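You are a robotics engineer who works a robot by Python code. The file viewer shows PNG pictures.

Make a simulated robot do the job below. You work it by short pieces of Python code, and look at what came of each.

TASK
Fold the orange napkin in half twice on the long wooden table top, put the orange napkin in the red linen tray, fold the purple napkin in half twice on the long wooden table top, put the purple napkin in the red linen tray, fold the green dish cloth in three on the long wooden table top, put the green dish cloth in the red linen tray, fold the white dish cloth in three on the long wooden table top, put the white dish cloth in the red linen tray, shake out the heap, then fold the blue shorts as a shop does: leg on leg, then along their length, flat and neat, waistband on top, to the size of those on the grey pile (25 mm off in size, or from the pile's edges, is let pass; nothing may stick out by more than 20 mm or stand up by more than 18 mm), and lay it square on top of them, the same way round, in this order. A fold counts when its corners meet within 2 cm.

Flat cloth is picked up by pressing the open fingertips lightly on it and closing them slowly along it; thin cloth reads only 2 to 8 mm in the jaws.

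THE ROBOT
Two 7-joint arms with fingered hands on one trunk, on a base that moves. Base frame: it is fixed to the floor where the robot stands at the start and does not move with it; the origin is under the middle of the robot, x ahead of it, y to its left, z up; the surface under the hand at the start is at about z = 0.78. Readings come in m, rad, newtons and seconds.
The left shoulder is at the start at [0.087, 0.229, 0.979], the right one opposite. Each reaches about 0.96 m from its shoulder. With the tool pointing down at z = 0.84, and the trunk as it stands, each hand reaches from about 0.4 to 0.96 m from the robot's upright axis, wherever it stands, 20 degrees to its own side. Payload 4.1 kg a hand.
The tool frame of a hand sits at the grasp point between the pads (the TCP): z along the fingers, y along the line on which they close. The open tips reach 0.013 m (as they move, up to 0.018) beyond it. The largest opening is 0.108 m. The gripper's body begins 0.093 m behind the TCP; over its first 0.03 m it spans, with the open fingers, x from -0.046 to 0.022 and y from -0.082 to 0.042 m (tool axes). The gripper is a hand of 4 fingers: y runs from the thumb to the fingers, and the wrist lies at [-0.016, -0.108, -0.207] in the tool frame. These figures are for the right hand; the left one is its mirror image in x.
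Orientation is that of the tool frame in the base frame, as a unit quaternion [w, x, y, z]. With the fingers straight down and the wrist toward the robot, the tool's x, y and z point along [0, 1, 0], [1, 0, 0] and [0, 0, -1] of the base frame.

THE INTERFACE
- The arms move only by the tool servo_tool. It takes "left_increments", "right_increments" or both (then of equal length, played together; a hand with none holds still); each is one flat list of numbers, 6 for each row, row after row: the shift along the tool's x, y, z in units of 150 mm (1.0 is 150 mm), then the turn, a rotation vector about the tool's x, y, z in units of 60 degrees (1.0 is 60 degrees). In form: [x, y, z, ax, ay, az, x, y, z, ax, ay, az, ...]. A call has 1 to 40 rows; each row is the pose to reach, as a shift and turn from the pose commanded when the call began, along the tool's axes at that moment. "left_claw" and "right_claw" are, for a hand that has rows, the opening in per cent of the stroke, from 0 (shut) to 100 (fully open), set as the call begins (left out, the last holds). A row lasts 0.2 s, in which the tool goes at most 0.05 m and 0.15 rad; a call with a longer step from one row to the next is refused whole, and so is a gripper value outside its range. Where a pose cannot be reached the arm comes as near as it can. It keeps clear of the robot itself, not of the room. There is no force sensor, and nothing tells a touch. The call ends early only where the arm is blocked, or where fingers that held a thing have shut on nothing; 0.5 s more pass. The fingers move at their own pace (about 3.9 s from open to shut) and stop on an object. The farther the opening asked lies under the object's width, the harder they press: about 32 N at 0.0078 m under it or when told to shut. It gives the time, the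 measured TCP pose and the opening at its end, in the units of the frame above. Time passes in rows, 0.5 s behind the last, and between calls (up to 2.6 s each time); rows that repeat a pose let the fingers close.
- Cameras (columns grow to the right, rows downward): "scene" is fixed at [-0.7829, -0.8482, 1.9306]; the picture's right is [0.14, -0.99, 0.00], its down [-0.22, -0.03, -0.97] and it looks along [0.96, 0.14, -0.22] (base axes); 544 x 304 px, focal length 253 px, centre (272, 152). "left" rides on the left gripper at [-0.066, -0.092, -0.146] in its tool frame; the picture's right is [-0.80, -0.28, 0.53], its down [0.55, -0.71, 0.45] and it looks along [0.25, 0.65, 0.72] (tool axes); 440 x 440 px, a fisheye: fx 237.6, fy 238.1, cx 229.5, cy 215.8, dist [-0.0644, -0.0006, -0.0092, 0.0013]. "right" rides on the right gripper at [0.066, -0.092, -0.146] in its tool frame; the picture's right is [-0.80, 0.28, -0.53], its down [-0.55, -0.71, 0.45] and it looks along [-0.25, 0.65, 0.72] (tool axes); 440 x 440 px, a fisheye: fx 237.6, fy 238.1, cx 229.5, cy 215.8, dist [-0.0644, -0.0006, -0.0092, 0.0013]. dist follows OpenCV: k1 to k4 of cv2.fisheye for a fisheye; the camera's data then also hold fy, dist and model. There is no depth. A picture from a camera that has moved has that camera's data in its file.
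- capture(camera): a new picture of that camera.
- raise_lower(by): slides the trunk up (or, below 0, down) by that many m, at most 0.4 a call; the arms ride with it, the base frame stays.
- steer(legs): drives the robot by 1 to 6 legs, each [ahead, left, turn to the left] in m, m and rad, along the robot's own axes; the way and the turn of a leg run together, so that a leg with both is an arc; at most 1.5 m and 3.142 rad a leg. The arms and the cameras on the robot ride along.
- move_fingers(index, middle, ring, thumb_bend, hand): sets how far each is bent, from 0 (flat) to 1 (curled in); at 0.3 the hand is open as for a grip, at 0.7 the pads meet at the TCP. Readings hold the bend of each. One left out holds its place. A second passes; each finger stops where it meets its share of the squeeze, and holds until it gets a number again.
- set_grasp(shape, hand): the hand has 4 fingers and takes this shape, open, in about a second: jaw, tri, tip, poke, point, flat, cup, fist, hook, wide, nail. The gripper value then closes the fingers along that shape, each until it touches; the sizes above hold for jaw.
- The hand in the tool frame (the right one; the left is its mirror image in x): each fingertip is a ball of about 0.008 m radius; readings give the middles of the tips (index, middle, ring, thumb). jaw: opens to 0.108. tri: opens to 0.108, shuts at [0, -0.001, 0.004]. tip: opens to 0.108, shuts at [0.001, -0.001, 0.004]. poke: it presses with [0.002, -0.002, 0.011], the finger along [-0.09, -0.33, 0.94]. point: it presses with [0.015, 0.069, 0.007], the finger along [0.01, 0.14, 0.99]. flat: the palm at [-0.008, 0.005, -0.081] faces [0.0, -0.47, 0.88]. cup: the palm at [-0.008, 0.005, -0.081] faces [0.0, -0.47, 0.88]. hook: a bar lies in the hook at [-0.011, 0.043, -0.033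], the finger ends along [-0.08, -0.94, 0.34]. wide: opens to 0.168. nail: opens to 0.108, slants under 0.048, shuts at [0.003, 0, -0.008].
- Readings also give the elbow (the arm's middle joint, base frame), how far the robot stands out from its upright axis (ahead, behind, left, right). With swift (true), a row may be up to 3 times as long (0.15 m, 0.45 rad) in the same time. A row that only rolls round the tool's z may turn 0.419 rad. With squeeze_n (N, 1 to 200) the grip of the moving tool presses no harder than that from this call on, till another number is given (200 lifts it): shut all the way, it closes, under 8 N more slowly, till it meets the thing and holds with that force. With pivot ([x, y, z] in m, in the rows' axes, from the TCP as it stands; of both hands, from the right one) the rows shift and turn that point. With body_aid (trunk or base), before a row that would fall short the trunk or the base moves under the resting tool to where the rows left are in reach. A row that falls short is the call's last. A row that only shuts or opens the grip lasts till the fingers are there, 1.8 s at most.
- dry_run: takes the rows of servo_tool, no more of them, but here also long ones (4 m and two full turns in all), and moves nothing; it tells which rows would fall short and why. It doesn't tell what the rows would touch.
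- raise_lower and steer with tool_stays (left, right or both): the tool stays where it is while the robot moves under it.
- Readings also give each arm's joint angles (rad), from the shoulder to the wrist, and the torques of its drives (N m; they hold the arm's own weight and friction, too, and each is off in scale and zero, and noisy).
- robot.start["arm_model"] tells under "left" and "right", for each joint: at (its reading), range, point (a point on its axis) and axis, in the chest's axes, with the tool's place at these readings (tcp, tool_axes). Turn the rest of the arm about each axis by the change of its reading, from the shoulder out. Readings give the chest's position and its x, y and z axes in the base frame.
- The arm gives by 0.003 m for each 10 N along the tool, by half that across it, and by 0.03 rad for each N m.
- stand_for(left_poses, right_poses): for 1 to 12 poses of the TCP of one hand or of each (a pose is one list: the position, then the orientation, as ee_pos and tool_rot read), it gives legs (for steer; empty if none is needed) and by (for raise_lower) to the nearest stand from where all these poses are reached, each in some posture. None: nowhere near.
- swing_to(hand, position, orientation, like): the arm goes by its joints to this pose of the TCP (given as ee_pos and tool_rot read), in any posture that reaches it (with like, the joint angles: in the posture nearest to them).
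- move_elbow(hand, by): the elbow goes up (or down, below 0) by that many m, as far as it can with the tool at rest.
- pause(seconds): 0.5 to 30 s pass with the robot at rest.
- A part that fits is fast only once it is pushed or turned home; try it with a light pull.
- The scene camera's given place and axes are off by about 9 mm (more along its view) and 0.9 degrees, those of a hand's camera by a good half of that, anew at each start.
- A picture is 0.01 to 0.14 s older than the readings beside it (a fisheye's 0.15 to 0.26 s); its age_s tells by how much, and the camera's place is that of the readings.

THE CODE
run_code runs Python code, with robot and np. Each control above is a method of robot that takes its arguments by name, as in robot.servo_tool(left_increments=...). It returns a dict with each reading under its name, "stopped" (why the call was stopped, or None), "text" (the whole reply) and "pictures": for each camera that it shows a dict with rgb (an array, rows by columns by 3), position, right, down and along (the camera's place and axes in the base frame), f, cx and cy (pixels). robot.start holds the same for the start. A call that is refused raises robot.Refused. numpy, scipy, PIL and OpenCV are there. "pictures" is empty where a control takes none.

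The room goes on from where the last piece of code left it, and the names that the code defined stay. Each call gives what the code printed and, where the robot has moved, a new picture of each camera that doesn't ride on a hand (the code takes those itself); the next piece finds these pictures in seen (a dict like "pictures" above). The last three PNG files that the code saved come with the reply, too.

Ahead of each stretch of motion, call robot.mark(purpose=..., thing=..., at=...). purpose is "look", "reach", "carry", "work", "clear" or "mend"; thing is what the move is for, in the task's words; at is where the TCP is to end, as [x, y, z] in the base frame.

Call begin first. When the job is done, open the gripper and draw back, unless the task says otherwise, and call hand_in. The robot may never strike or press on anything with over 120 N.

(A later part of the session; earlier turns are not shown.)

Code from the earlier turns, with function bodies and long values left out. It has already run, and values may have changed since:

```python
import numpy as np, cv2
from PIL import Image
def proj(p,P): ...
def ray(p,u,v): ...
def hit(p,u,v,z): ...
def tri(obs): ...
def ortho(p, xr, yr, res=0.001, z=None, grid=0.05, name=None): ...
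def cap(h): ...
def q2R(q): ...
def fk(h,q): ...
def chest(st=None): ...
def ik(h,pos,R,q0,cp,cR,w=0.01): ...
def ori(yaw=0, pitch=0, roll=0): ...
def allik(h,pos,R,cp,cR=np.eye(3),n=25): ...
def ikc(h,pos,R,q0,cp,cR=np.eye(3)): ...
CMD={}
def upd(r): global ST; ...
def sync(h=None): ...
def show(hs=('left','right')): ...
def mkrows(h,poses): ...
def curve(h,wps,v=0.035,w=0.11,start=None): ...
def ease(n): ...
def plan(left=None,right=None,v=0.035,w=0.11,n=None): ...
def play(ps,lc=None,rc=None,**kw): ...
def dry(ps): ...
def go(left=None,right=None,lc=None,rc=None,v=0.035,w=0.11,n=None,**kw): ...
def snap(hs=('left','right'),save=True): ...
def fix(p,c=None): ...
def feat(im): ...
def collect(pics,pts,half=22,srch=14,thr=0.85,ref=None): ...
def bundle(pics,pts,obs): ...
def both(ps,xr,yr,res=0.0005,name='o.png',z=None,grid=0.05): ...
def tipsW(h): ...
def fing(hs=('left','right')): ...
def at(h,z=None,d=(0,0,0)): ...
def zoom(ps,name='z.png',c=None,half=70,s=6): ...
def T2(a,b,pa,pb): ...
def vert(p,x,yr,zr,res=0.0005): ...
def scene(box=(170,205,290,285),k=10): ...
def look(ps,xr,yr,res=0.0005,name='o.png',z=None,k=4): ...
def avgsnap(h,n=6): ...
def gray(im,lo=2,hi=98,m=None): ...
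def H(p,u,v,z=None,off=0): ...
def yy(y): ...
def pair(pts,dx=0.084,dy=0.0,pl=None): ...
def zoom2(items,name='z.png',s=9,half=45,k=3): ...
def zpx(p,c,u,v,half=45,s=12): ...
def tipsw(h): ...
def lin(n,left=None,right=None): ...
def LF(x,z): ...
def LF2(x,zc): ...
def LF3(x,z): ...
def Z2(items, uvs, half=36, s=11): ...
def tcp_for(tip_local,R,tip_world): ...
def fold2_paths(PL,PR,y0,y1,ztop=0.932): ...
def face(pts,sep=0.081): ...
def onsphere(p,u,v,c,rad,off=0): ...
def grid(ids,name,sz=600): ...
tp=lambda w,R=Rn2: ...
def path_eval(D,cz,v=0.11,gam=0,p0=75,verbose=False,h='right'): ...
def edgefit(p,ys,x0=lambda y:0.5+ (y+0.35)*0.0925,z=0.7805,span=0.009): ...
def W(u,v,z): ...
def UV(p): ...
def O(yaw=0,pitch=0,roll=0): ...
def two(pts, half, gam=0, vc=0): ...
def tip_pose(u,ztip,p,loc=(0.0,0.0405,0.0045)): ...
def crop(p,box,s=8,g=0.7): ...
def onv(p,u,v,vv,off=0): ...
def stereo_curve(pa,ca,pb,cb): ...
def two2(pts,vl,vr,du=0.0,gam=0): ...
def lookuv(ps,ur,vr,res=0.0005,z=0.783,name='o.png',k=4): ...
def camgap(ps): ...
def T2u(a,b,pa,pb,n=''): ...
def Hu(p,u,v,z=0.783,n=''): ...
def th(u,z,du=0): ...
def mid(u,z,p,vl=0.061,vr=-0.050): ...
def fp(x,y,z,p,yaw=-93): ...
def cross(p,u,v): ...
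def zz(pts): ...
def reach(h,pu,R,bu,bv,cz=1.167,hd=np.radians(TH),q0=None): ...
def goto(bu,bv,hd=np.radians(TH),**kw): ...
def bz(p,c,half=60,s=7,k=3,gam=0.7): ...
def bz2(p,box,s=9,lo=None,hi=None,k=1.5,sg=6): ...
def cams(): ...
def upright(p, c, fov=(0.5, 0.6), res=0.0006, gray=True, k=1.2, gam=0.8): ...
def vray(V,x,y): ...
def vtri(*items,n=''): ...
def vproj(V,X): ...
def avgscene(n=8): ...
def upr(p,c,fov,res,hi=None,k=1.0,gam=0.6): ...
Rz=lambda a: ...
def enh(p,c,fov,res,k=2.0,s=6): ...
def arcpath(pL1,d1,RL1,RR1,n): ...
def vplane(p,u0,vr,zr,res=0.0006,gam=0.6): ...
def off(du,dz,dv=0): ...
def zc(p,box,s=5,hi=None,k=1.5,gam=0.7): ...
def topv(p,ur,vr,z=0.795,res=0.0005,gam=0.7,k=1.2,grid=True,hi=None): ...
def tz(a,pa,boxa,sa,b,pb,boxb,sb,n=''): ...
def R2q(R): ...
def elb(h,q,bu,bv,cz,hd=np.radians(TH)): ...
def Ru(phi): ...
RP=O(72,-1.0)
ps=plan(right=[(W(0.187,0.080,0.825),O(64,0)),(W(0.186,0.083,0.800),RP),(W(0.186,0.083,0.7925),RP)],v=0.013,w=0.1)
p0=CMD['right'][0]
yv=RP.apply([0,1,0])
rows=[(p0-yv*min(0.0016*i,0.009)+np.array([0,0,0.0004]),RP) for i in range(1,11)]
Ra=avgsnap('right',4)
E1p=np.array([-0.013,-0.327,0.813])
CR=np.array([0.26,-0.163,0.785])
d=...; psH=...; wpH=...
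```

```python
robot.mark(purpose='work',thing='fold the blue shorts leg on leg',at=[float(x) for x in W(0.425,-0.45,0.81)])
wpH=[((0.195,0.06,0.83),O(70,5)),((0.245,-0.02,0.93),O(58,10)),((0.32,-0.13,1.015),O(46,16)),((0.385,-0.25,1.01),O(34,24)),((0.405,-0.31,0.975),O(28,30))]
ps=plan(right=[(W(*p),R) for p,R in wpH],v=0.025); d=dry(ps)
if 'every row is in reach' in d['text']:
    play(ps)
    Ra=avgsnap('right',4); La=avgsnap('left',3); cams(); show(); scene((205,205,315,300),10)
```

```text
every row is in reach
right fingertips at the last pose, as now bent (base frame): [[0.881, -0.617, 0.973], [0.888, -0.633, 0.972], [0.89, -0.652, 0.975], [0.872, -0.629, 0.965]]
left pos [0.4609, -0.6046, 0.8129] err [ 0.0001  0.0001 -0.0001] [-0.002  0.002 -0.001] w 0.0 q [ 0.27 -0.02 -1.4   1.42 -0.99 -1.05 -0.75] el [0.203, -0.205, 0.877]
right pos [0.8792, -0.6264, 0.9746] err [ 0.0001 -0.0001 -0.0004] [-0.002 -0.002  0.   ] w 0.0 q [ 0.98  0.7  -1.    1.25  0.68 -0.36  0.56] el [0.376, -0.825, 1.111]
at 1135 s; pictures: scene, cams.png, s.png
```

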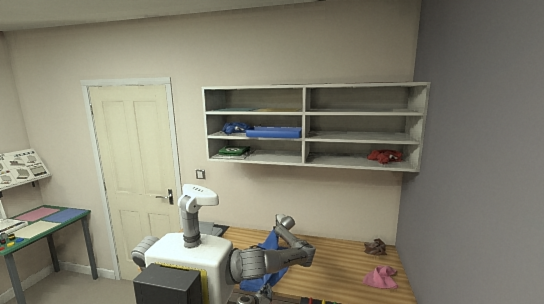

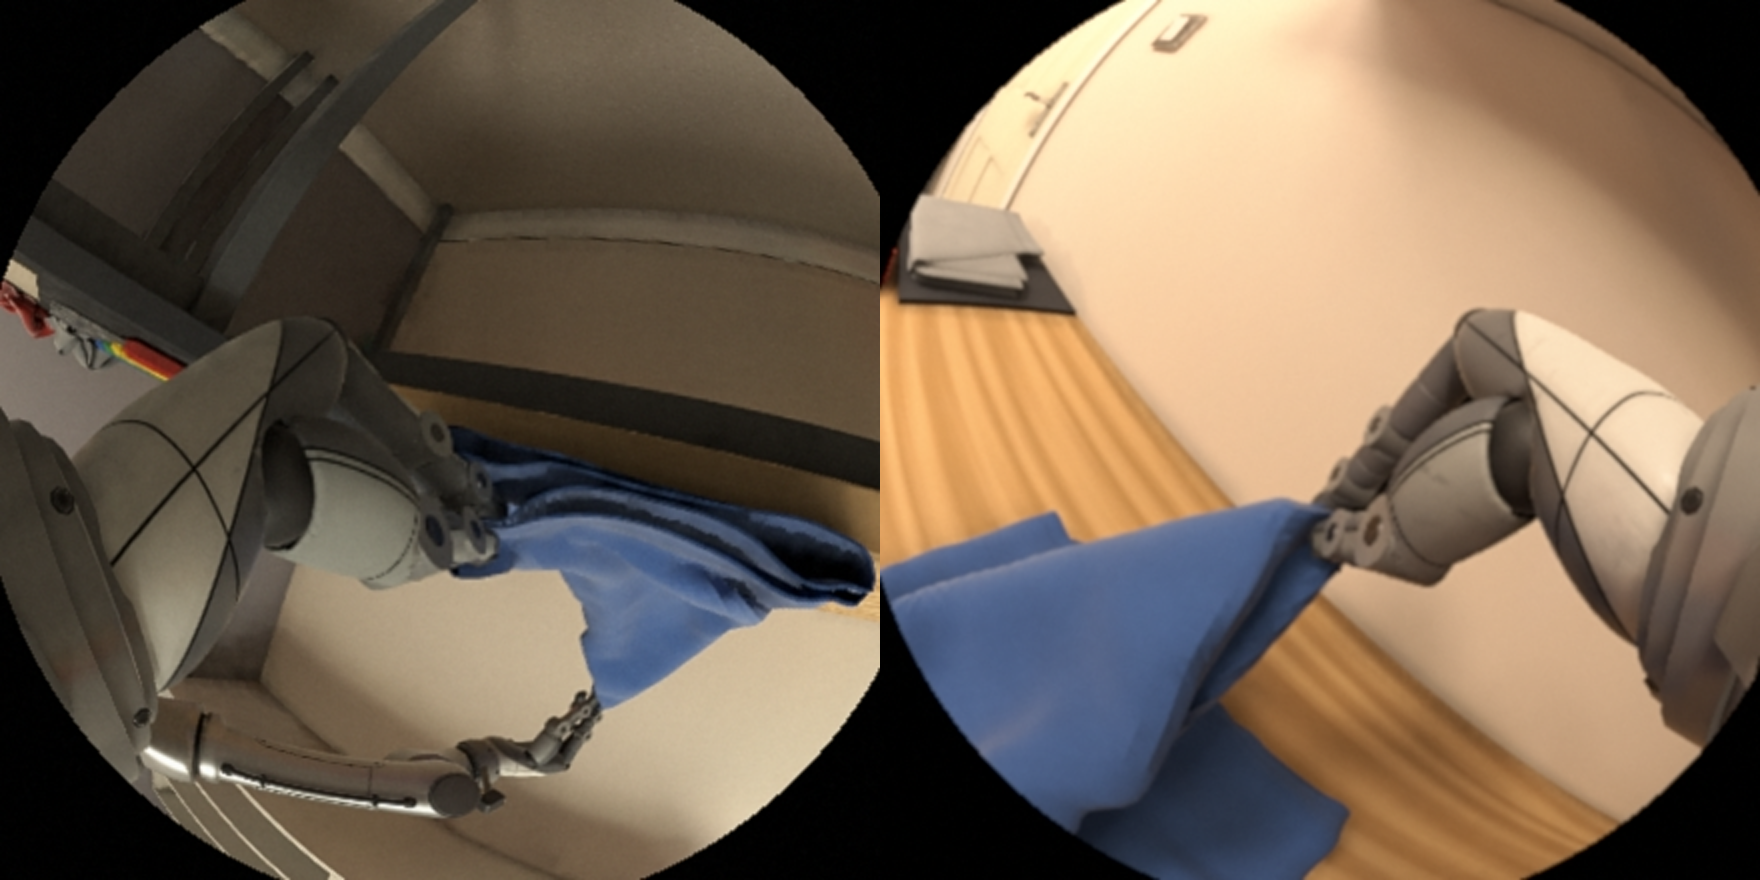

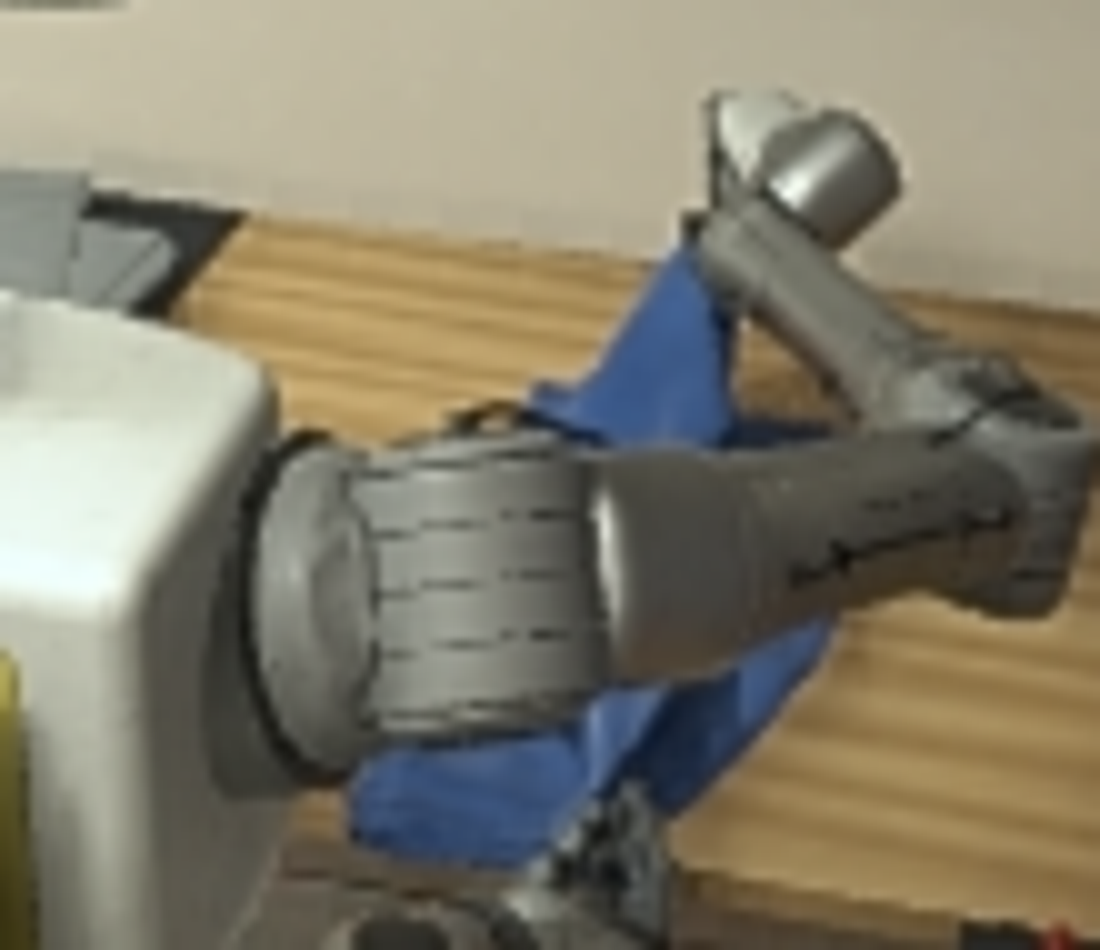

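```python
Ra=avgsnap('right',8); print(UV(Ra['position']))
im=zc(Ra,(0,220,260,440),5); q=fix(Ra)
for p,n in [((0.445,-0.195,0.795),'I2'),((0.435,-0.46,0.79),'H2'),((0.26,-0.163,0.785),'cr'),((0.435,-0.33,0.785),'m'),((0.35,-0.18,0.785),'in')]:
    x,y=proj(q,W(*p)); c=(int((x+.5)*5),int((y-220+.5)*5)); cv2.circle(im,c,5,(255,0,0),-1); cv2.putText(im,n,c,0,0.8,(255,0,0),2)
Image.fromarray(im).save('z.png')
La=avgsnap('left',8); a,V=upr(La,W(0.3,-0.27,0.88),(0.5,0.32),0.0004); Image.fromarray(a).save('u.png')
```

```text
[ 0.2399 -0.3238  1.0544]
at 1135 s; pictures: z.png, u.png
```

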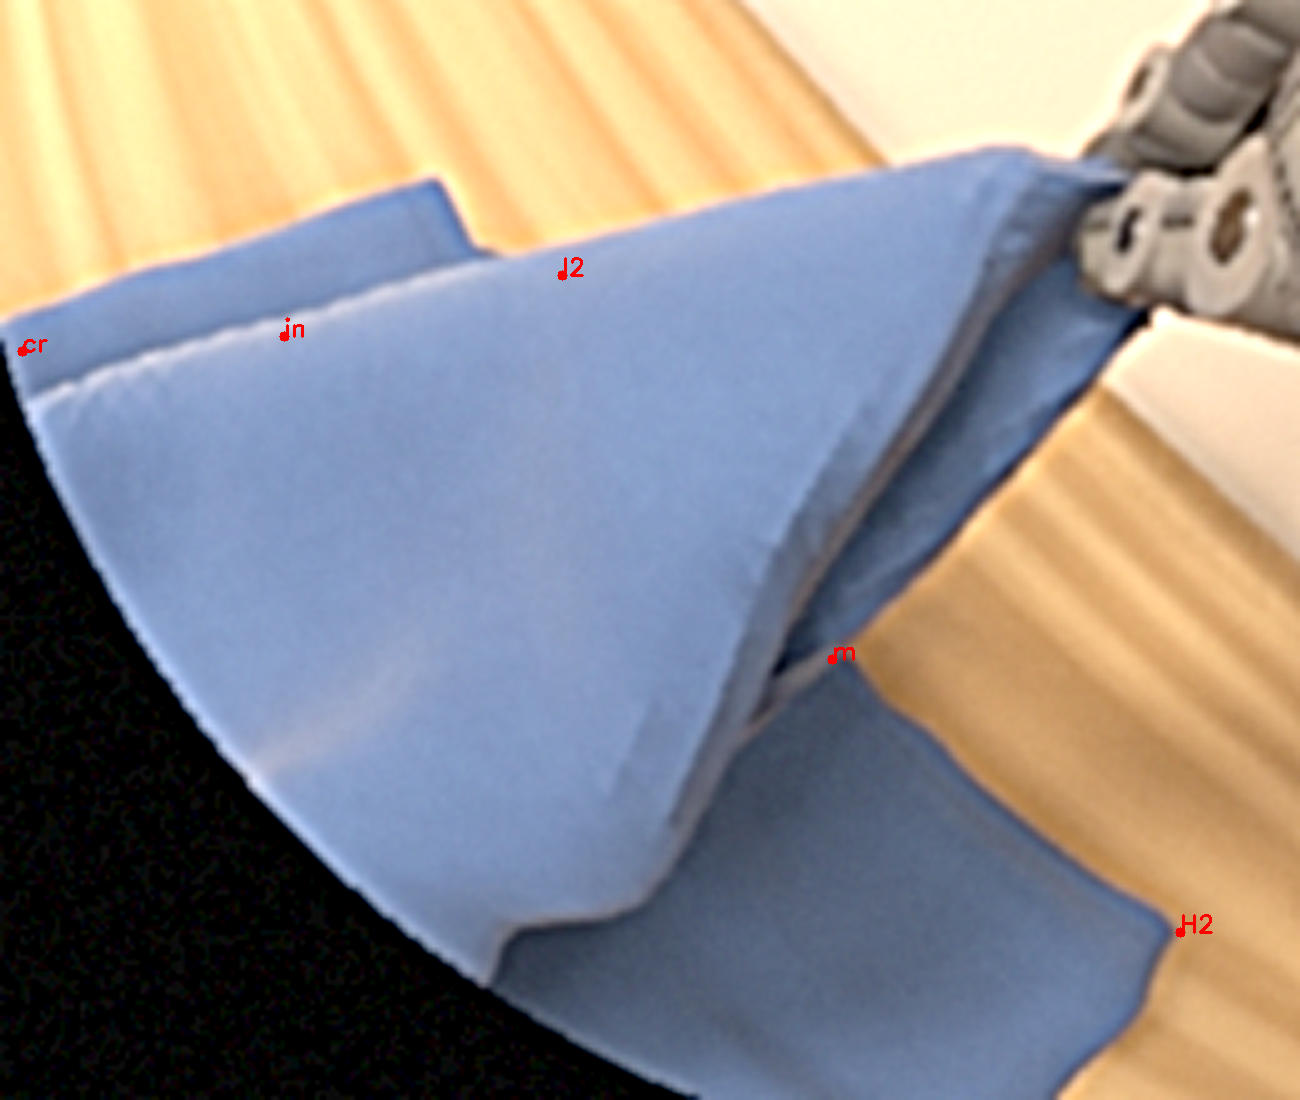

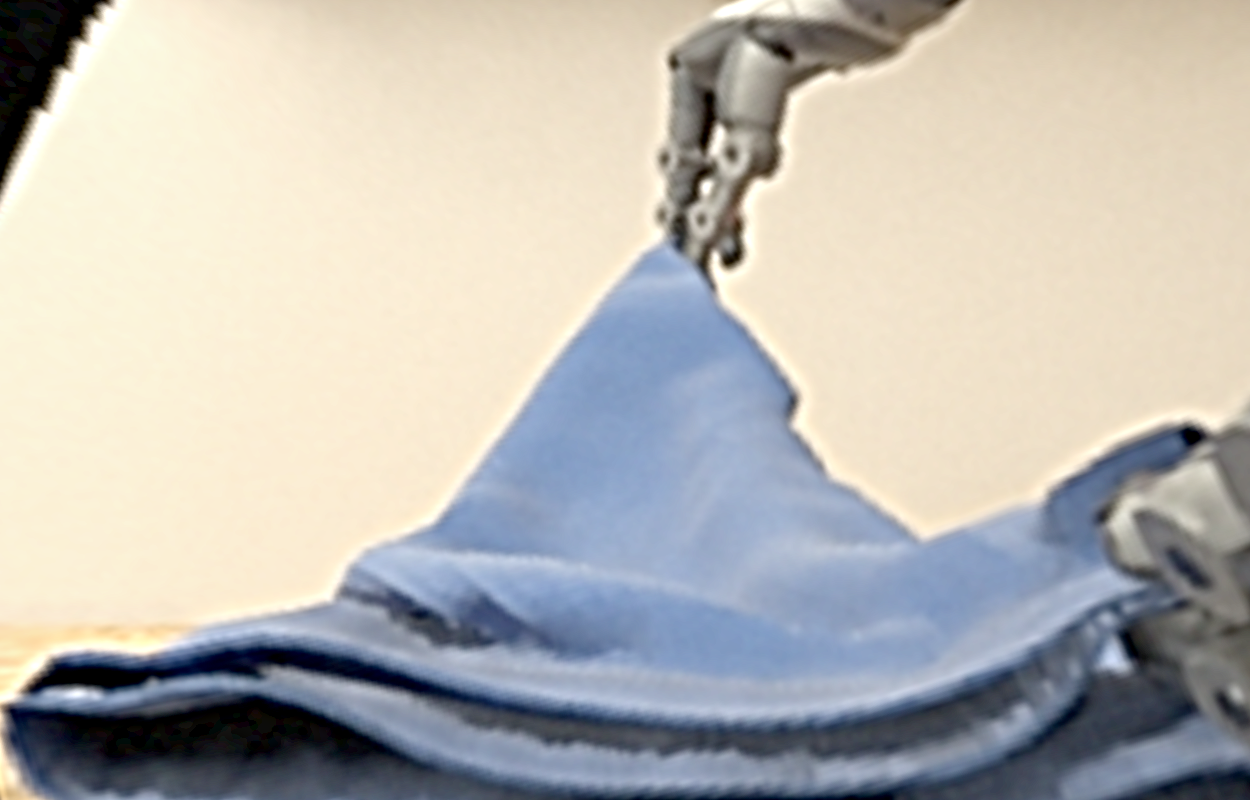

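```python
ps=plan(right=[(W(0.418,-0.375,0.925),O(22,36)),(W(0.424,-0.425,0.865),O(17,40)),(W(0.426,-0.449,0.822),O(15,41))],v=0.018); d=dry(ps)
if 'every row is in reach' in d['text']:
    play(ps)
    Ra=avgsnap('right',4); La=avgsnap('left',3); cams(); show(); scene((205,205,315,300),10)
    Image.fromarray(topv(Ra,(0.2,0.52),(-0.52,-0.1),0.787,0.0004)).save('u.png')
```

```text
every row is in reach
right fingertips at the last pose, as now bent (base frame): [[0.892, -0.76, 0.82], [0.894, -0.775, 0.82], [0.892, -0.794, 0.822], [0.882, -0.767, 0.813]]
left pos [0.4609, -0.6047, 0.8129] err [ 0.0001  0.     -0.0001] [-0.002  0.002 -0.001] w 0.0 q [ 0.27 -0.02 -1.4   1.42 -0.99 -1.05 -0.75] el [0.203, -0.205, 0.877]
right pos [0.8887, -0.7678, 0.8212] err [ 0.0016 -0.0011 -0.0008] [-0.005  0.     0.002] w 0.0 q [ 0.81  0.45 -0.76  0.59  0.5   0.2   0.43] el [0.359, -0.759, 1.025]
at 1138 s; pictures: scene, cams.png, s.png, u.png
```

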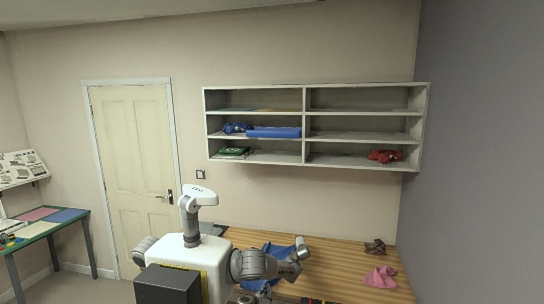

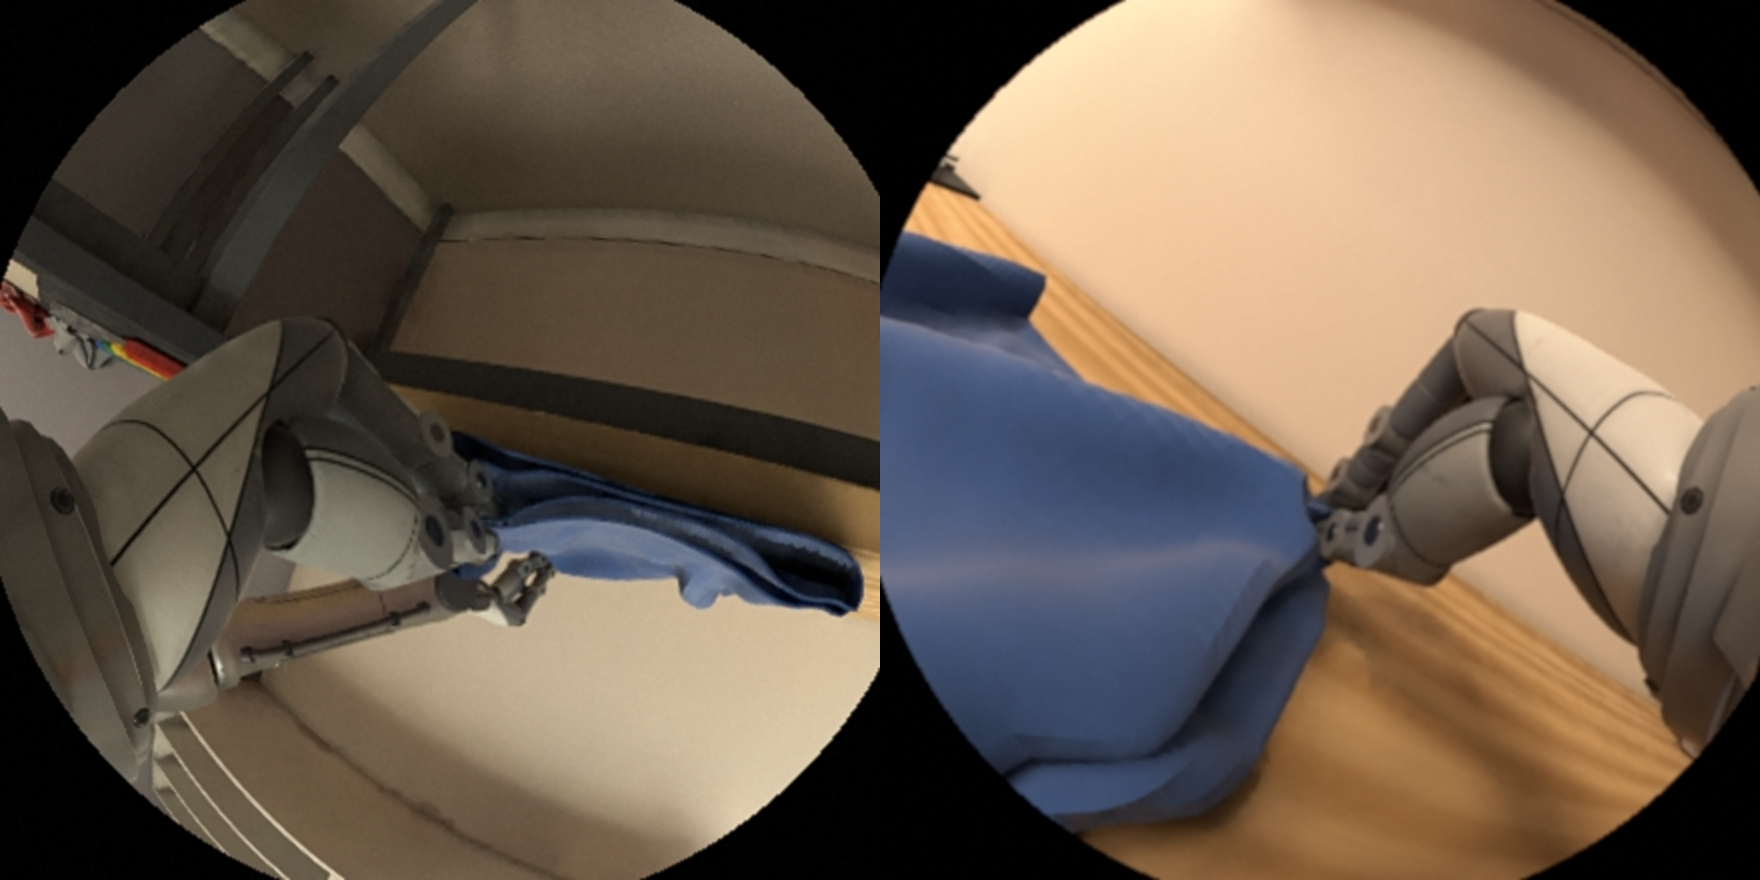

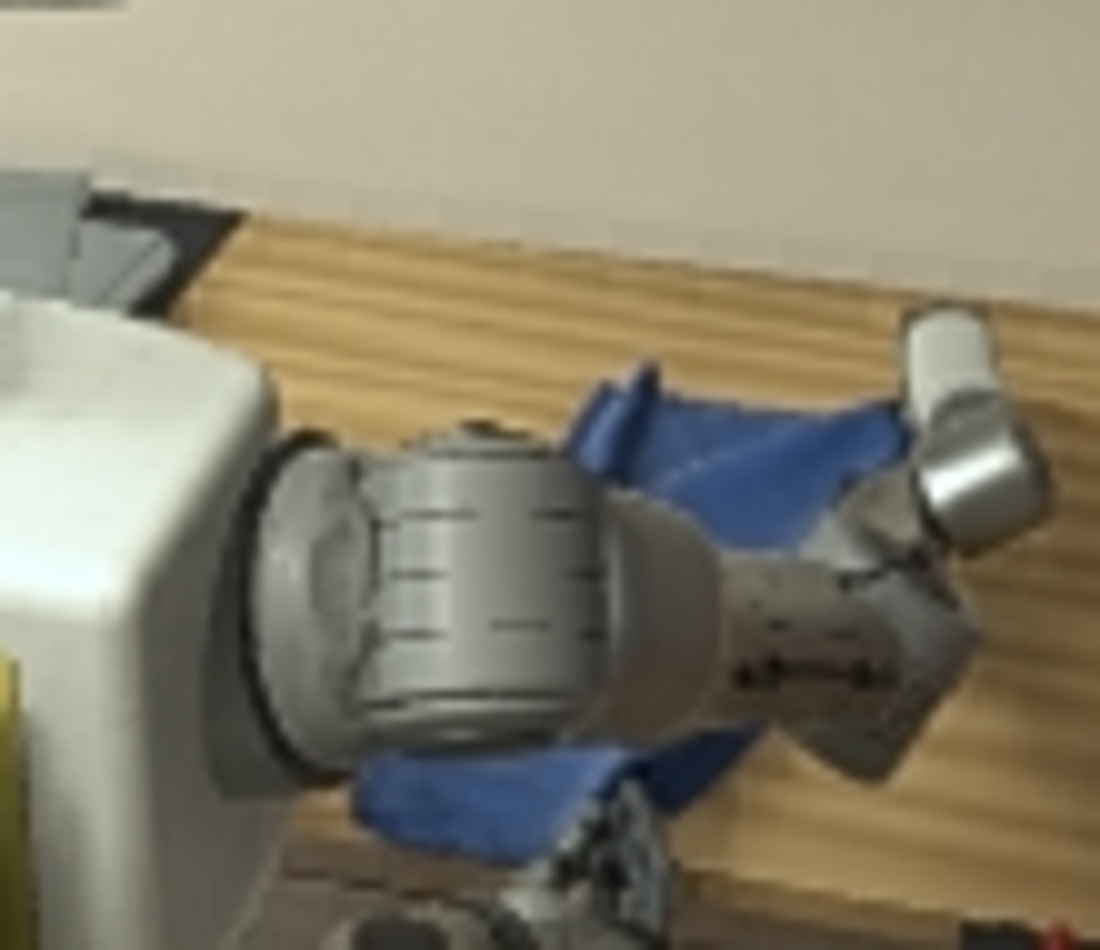

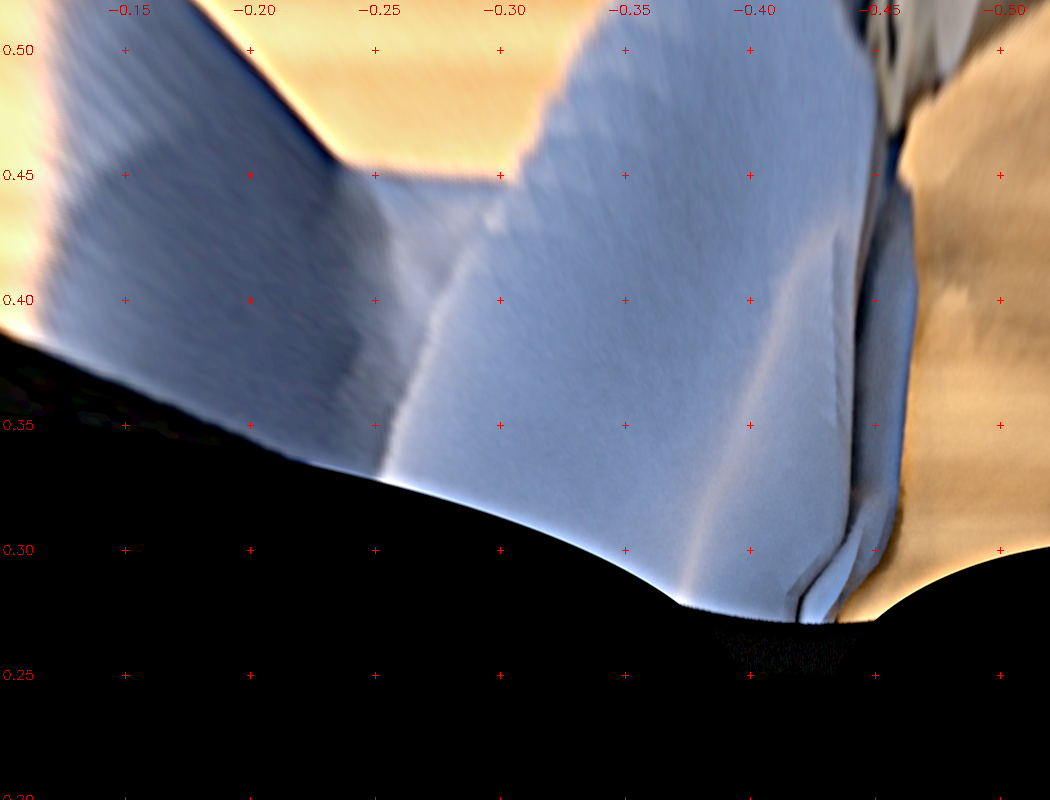

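```python
R0=O(14,40)
a=lin(3,right=(W(0.426,-0.456,0.813),R0))['right']; d=dry({'right':a})
play({'right':a})
p0=CMD['right'][0]
rows=[(p0+off(-0.0003*i,0.0004*i,-0.002*i),R0) for i in range(1,6)]
play({'right':rows},rc=24)
robot.mark(purpose='clear',thing='blue shorts',at=[float(x) for x in W(0.25,-0.40,1.0)])
ps=plan(right=[(W(0.42,-0.495,0.822),O(10,38)),(W(0.39,-0.50,0.88),O(4,25)),(W(0.25,-0.40,1.0),O(0,-5))],v=0.024); d=dry(ps)
if 'every row is in reach' in d['text']:
    play(ps)
    Ra=avgsnap('right',8); La=avgsnap('left',3); cams(); show(); H20=[La,Ra]
    Image.fromarray(topv(Ra,(-0.05,0.52),(-0.52,-0.1),0.787,0.0005)).save('u.png')
```

```text
every row is in reach
right fingertips at the last pose, as now bent (base frame): [[0.891, -0.767, 0.811], [0.893, -0.782, 0.811], [0.891, -0.802, 0.813], [0.882, -0.774, 0.804]]
every row is in reach
right fingertips at the last pose, as now bent (base frame): [[0.738, -0.694, 0.994], [0.736, -0.713, 0.994], [0.735, -0.731, 0.998], [0.695, -0.7, 0.999]]
left pos [0.461, -0.6047, 0.8129] err [ 0.0002  0.     -0.0001] [-0.002  0.002 -0.001] w 0.0 q [ 0.27 -0.02 -1.4   1.42 -0.99 -1.05 -0.75] el [0.204, -0.205, 0.878]
right pos [0.7167, -0.7002, 0.9995] err [ 0.0003  0.0013 -0.0005] [-0.006 -0.003 -0.001] w 0.0269 q [ 0.84  0.73 -0.6   1.73  0.7  -1.55  0.78] el [0.342, -0.853, 1.088]
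at 1146 s; pictures: scene, cams.png, u.png
```

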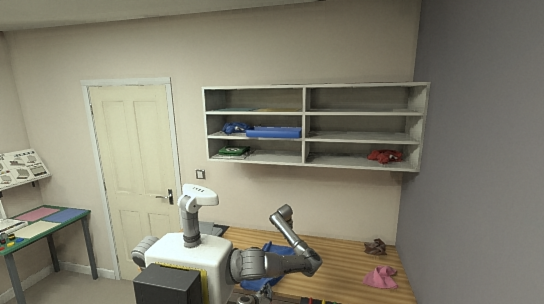

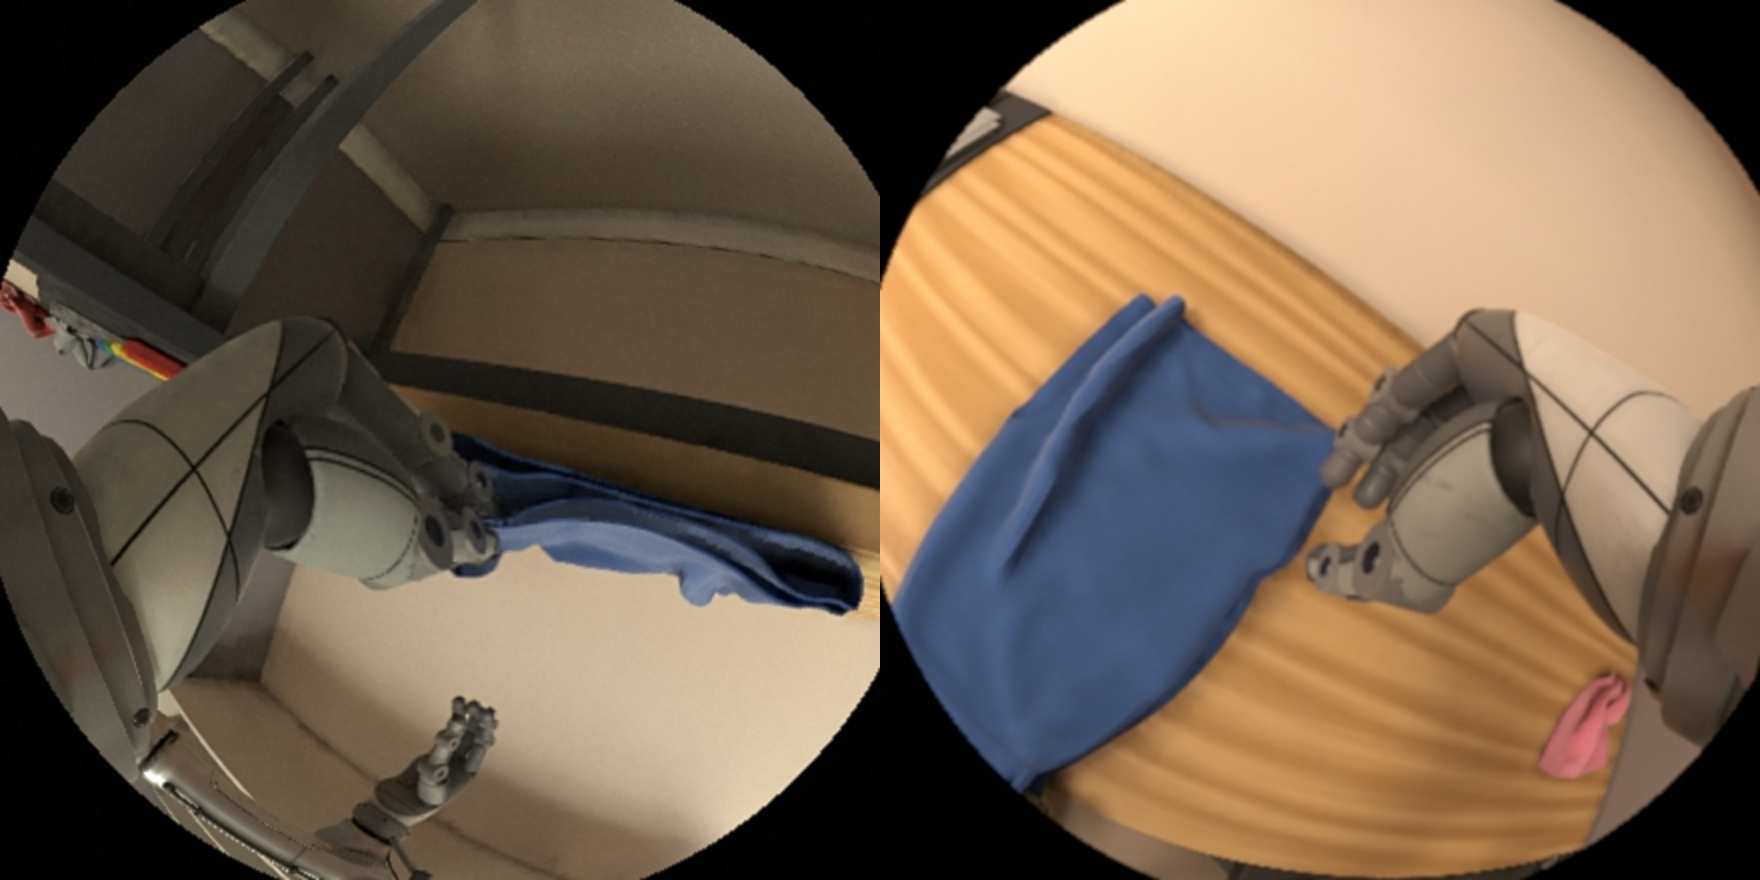

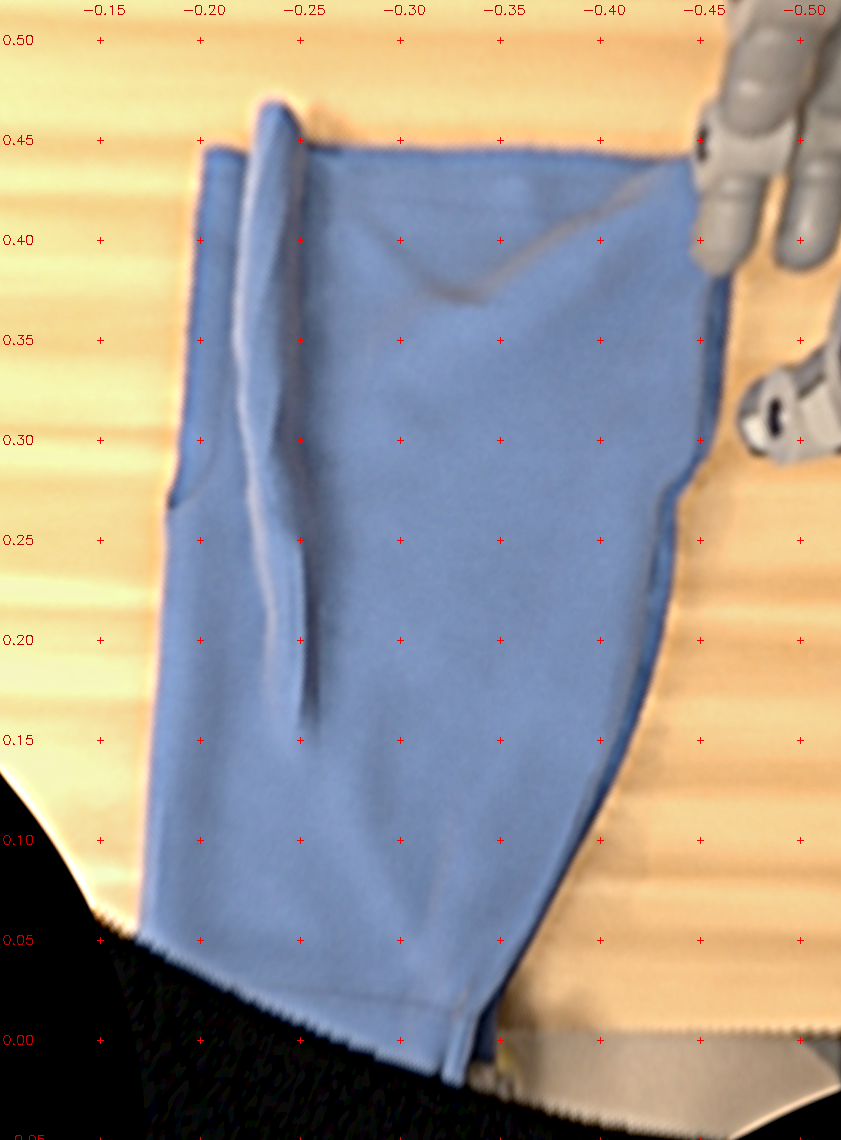

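```python
robot.mark(purpose='work',thing='smooth the blue shorts flat',at=[float(x) for x in W(0.365,-0.17,0.803)])
ps=plan(right=[(W(0.33,-0.31,0.91),O(0,0)),(W(0.36,-0.275,0.85),O(0,0.8))],v=0.026); d=dry(ps)
if 'every row is in reach' in d['text']:
    play(ps,rc=66)
    Ra=avgsnap('right',8); H21=[La,Ra]; show(('right',)); print(UV(Ra['position']))
    Image.fromarray(np.hstack([topv(H20[1],(0.2,0.5),(-0.33,-0.13),0.787,0.0003),topv(Ra,(0.2,0.5),(-0.33,-0.13),0.787,0.0003)])).save('u.png')
    Image.fromarray(zc(Ra,(40,170,280,410),4)).save('z.png')
```

```text
every row is in reach
right fingertips at the last pose, as now bent (base frame): [[0.86, -0.58, 0.846], [0.858, -0.599, 0.846], [0.856, -0.617, 0.85], [0.817, -0.586, 0.847]]
right pos [0.8382, -0.5863, 0.8497] err [ 0.0007  0.001  -0.0003] [-0.001  0.004  0.003] w 0.0711 q [ 0.97  0.34 -0.84  1.01  0.46 -1.04  0.82] el [0.402, -0.706, 1.06]
[ 0.2673 -0.2078  0.995 ]
at 1149 s; pictures: scene, u.png, z.png
```

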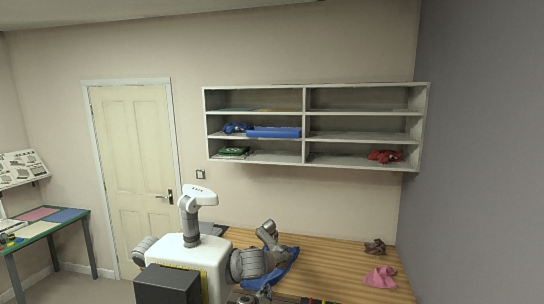

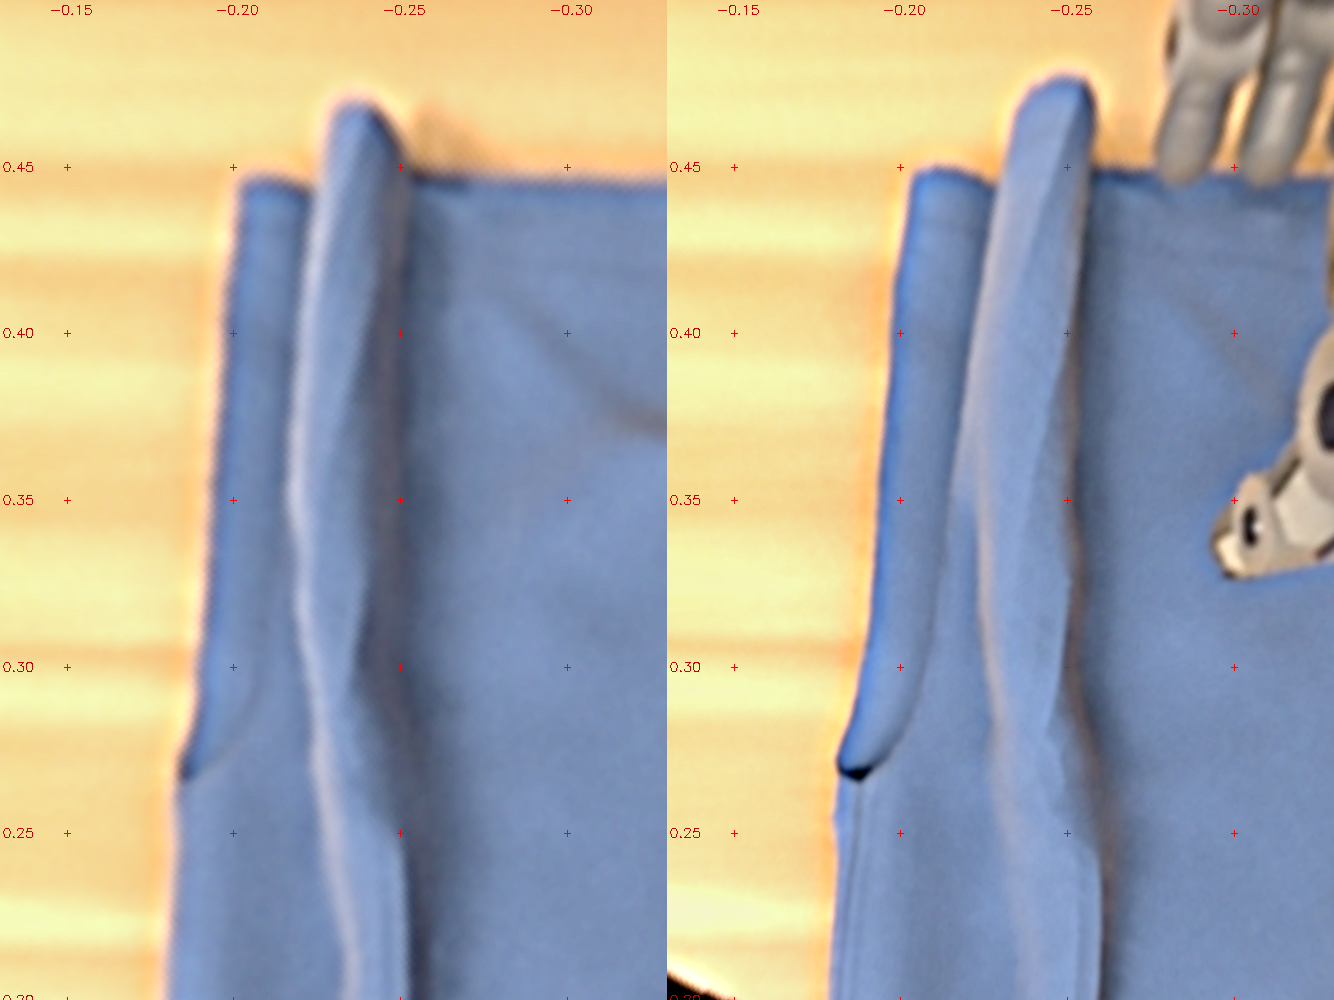

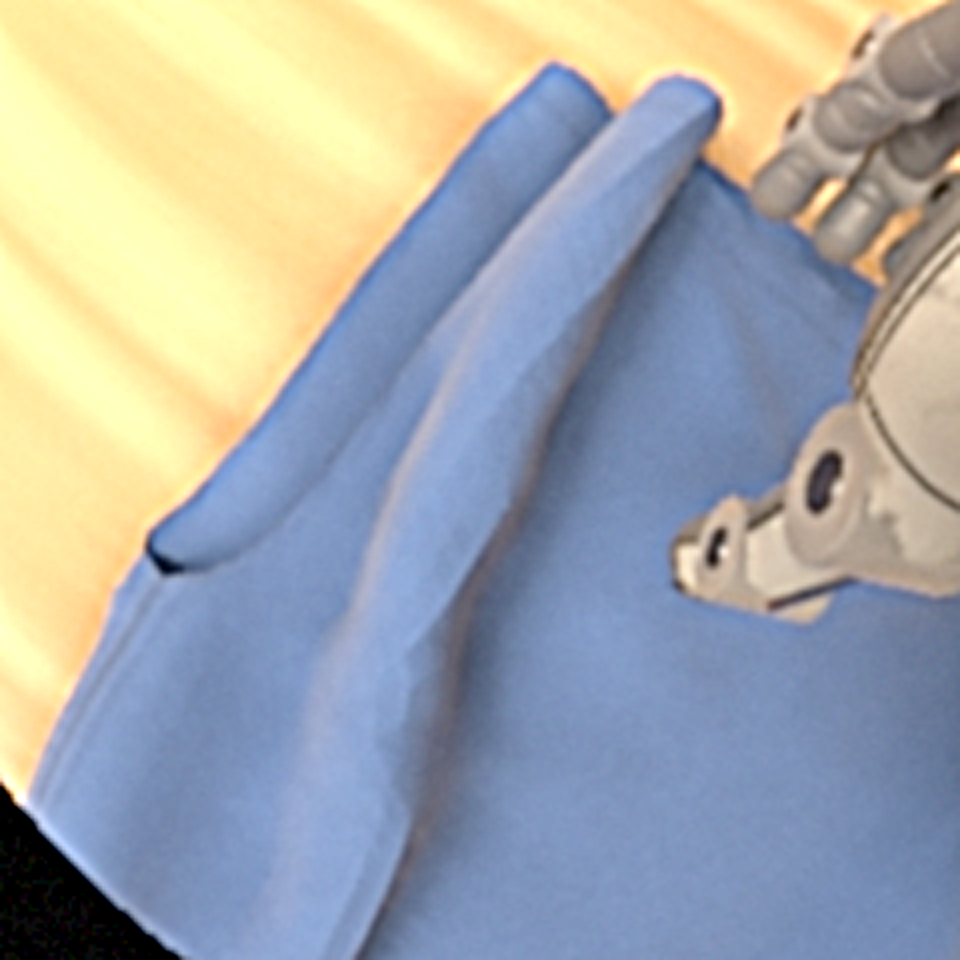

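```python
r=upd(robot.set_grasp(shape='tip',hand='right')); fing(('right',))
RT_=O(-10,0.8)
ps=plan(right=[(W(0.315,-0.225,0.838),RT_),(W(0.308,-0.213,0.822),RT_)],v=0.014)
d=dry(ps)
if 'every row is in reach' in d['text']:
    play(ps,rc=72)
    Ra=avgsnap('right',6); fing(('right',)); print(np.round([UV(t) for t in tipsw('right')],4))
    Image.fromarray(zc(Ra,(100,130,360,390),4)).save('z.png')
```

```text
right w 0.0993 bend [0.3, 0.92, 0.92, 0.33] tips [[0.0006, 0.0626, 0.0025], [-0.0098, -0.0048, -0.0497], [-0.0265, -0.0082, -0.055], [-0.0064, -0.0612, 0.0018]] tq [31.1, 5.01, 6.96, 10.31, -1.95, 0.49, -0.12]
every row is in reach
right fingertips at the last pose, as now bent (base frame): [[0.852, -0.537, 0.82], [0.785, -0.529, 0.872], [0.776, -0.544, 0.878], [0.731, -0.511, 0.82]]
right w 0.0792 bend [0.41, 0.93, 0.95, 0.41] tips [[-0.0001, 0.046, 0.005], [-0.0098, -0.003, -0.0509], [-0.0276, -0.0077, -0.0598], [-0.0045, -0.0478, 0.003]] tq [28.27, 2.31, 6.33, 11.34, -2.16, 0.19, 0.0]
[[ 0.3539 -0.2208  0.8171]
 [ 0.303  -0.2219  0.8721]
 [ 0.2952 -0.2386  0.8809]
 [ 0.2607 -0.209   0.8175]]
at 1152 s; pictures: scene, z.png
```

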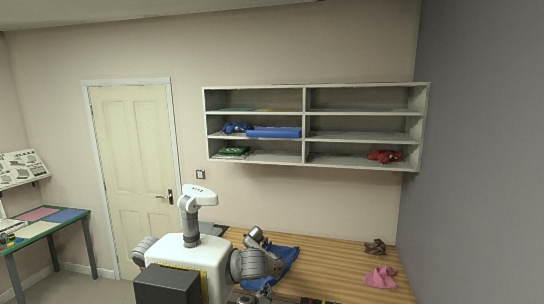

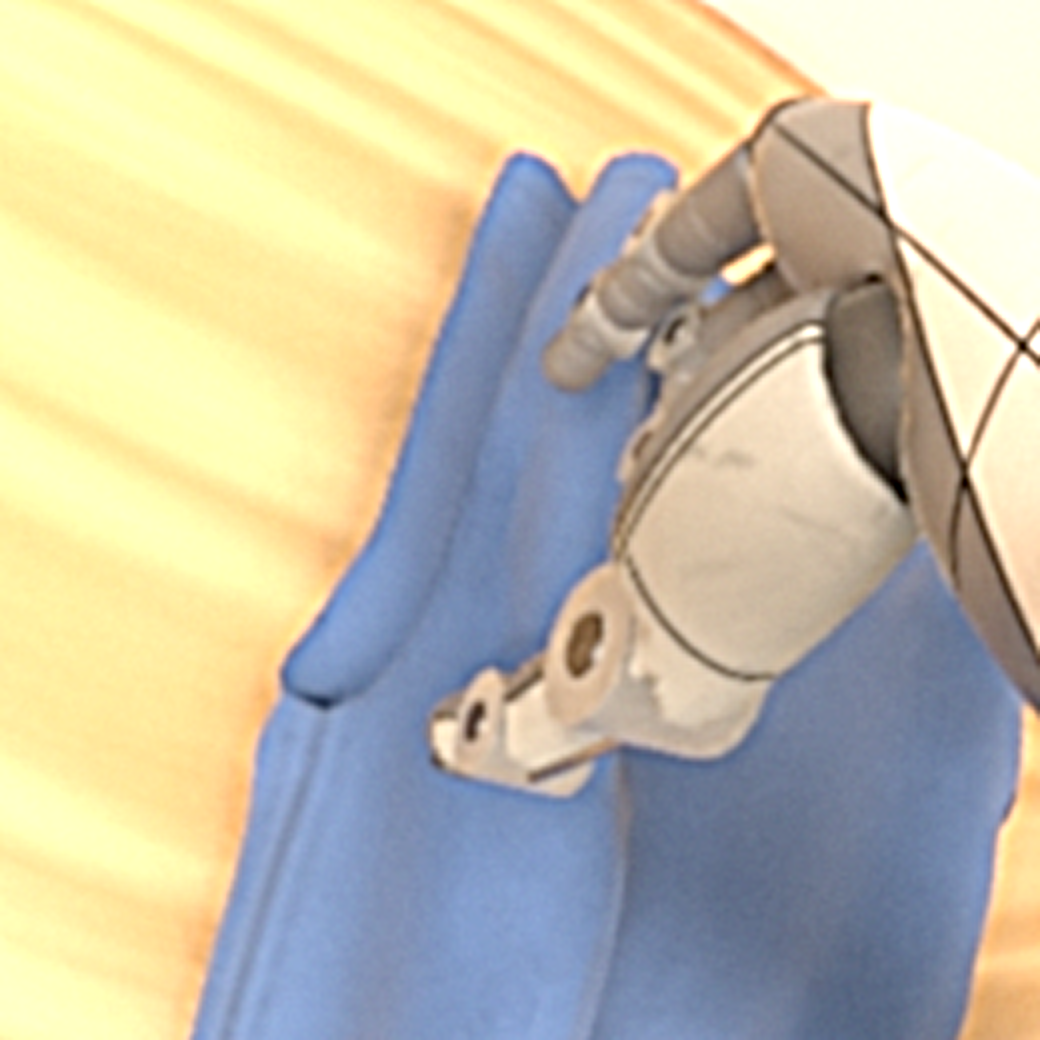

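```python
play(lin(5,right=(W(0.308,-0.2125,0.7975),RT_)))
Ra=avgsnap('right',6); show(('right',)); print(np.round([UV(t) for t in tipsw('right')],4))
Image.fromarray(zc(Ra,(100,130,360,390),4)).save('z.png')
```

```text
right pos [0.7917, -0.5205, 0.7972] err [ 0.0001 -0.0003 -0.0003] [ 0.001 -0.003  0.001] w 0.0796 q [ 0.86  0.21 -0.87  1.06  0.2  -1.16  1.13] el [0.377, -0.666, 1.014]
[[ 0.3535 -0.2208  0.793 ]
 [ 0.3026 -0.2218  0.848 ]
 [ 0.2948 -0.2386  0.8568]
 [ 0.2603 -0.2089  0.7934]]
at 1154 s; pictures: scene, z.png
```

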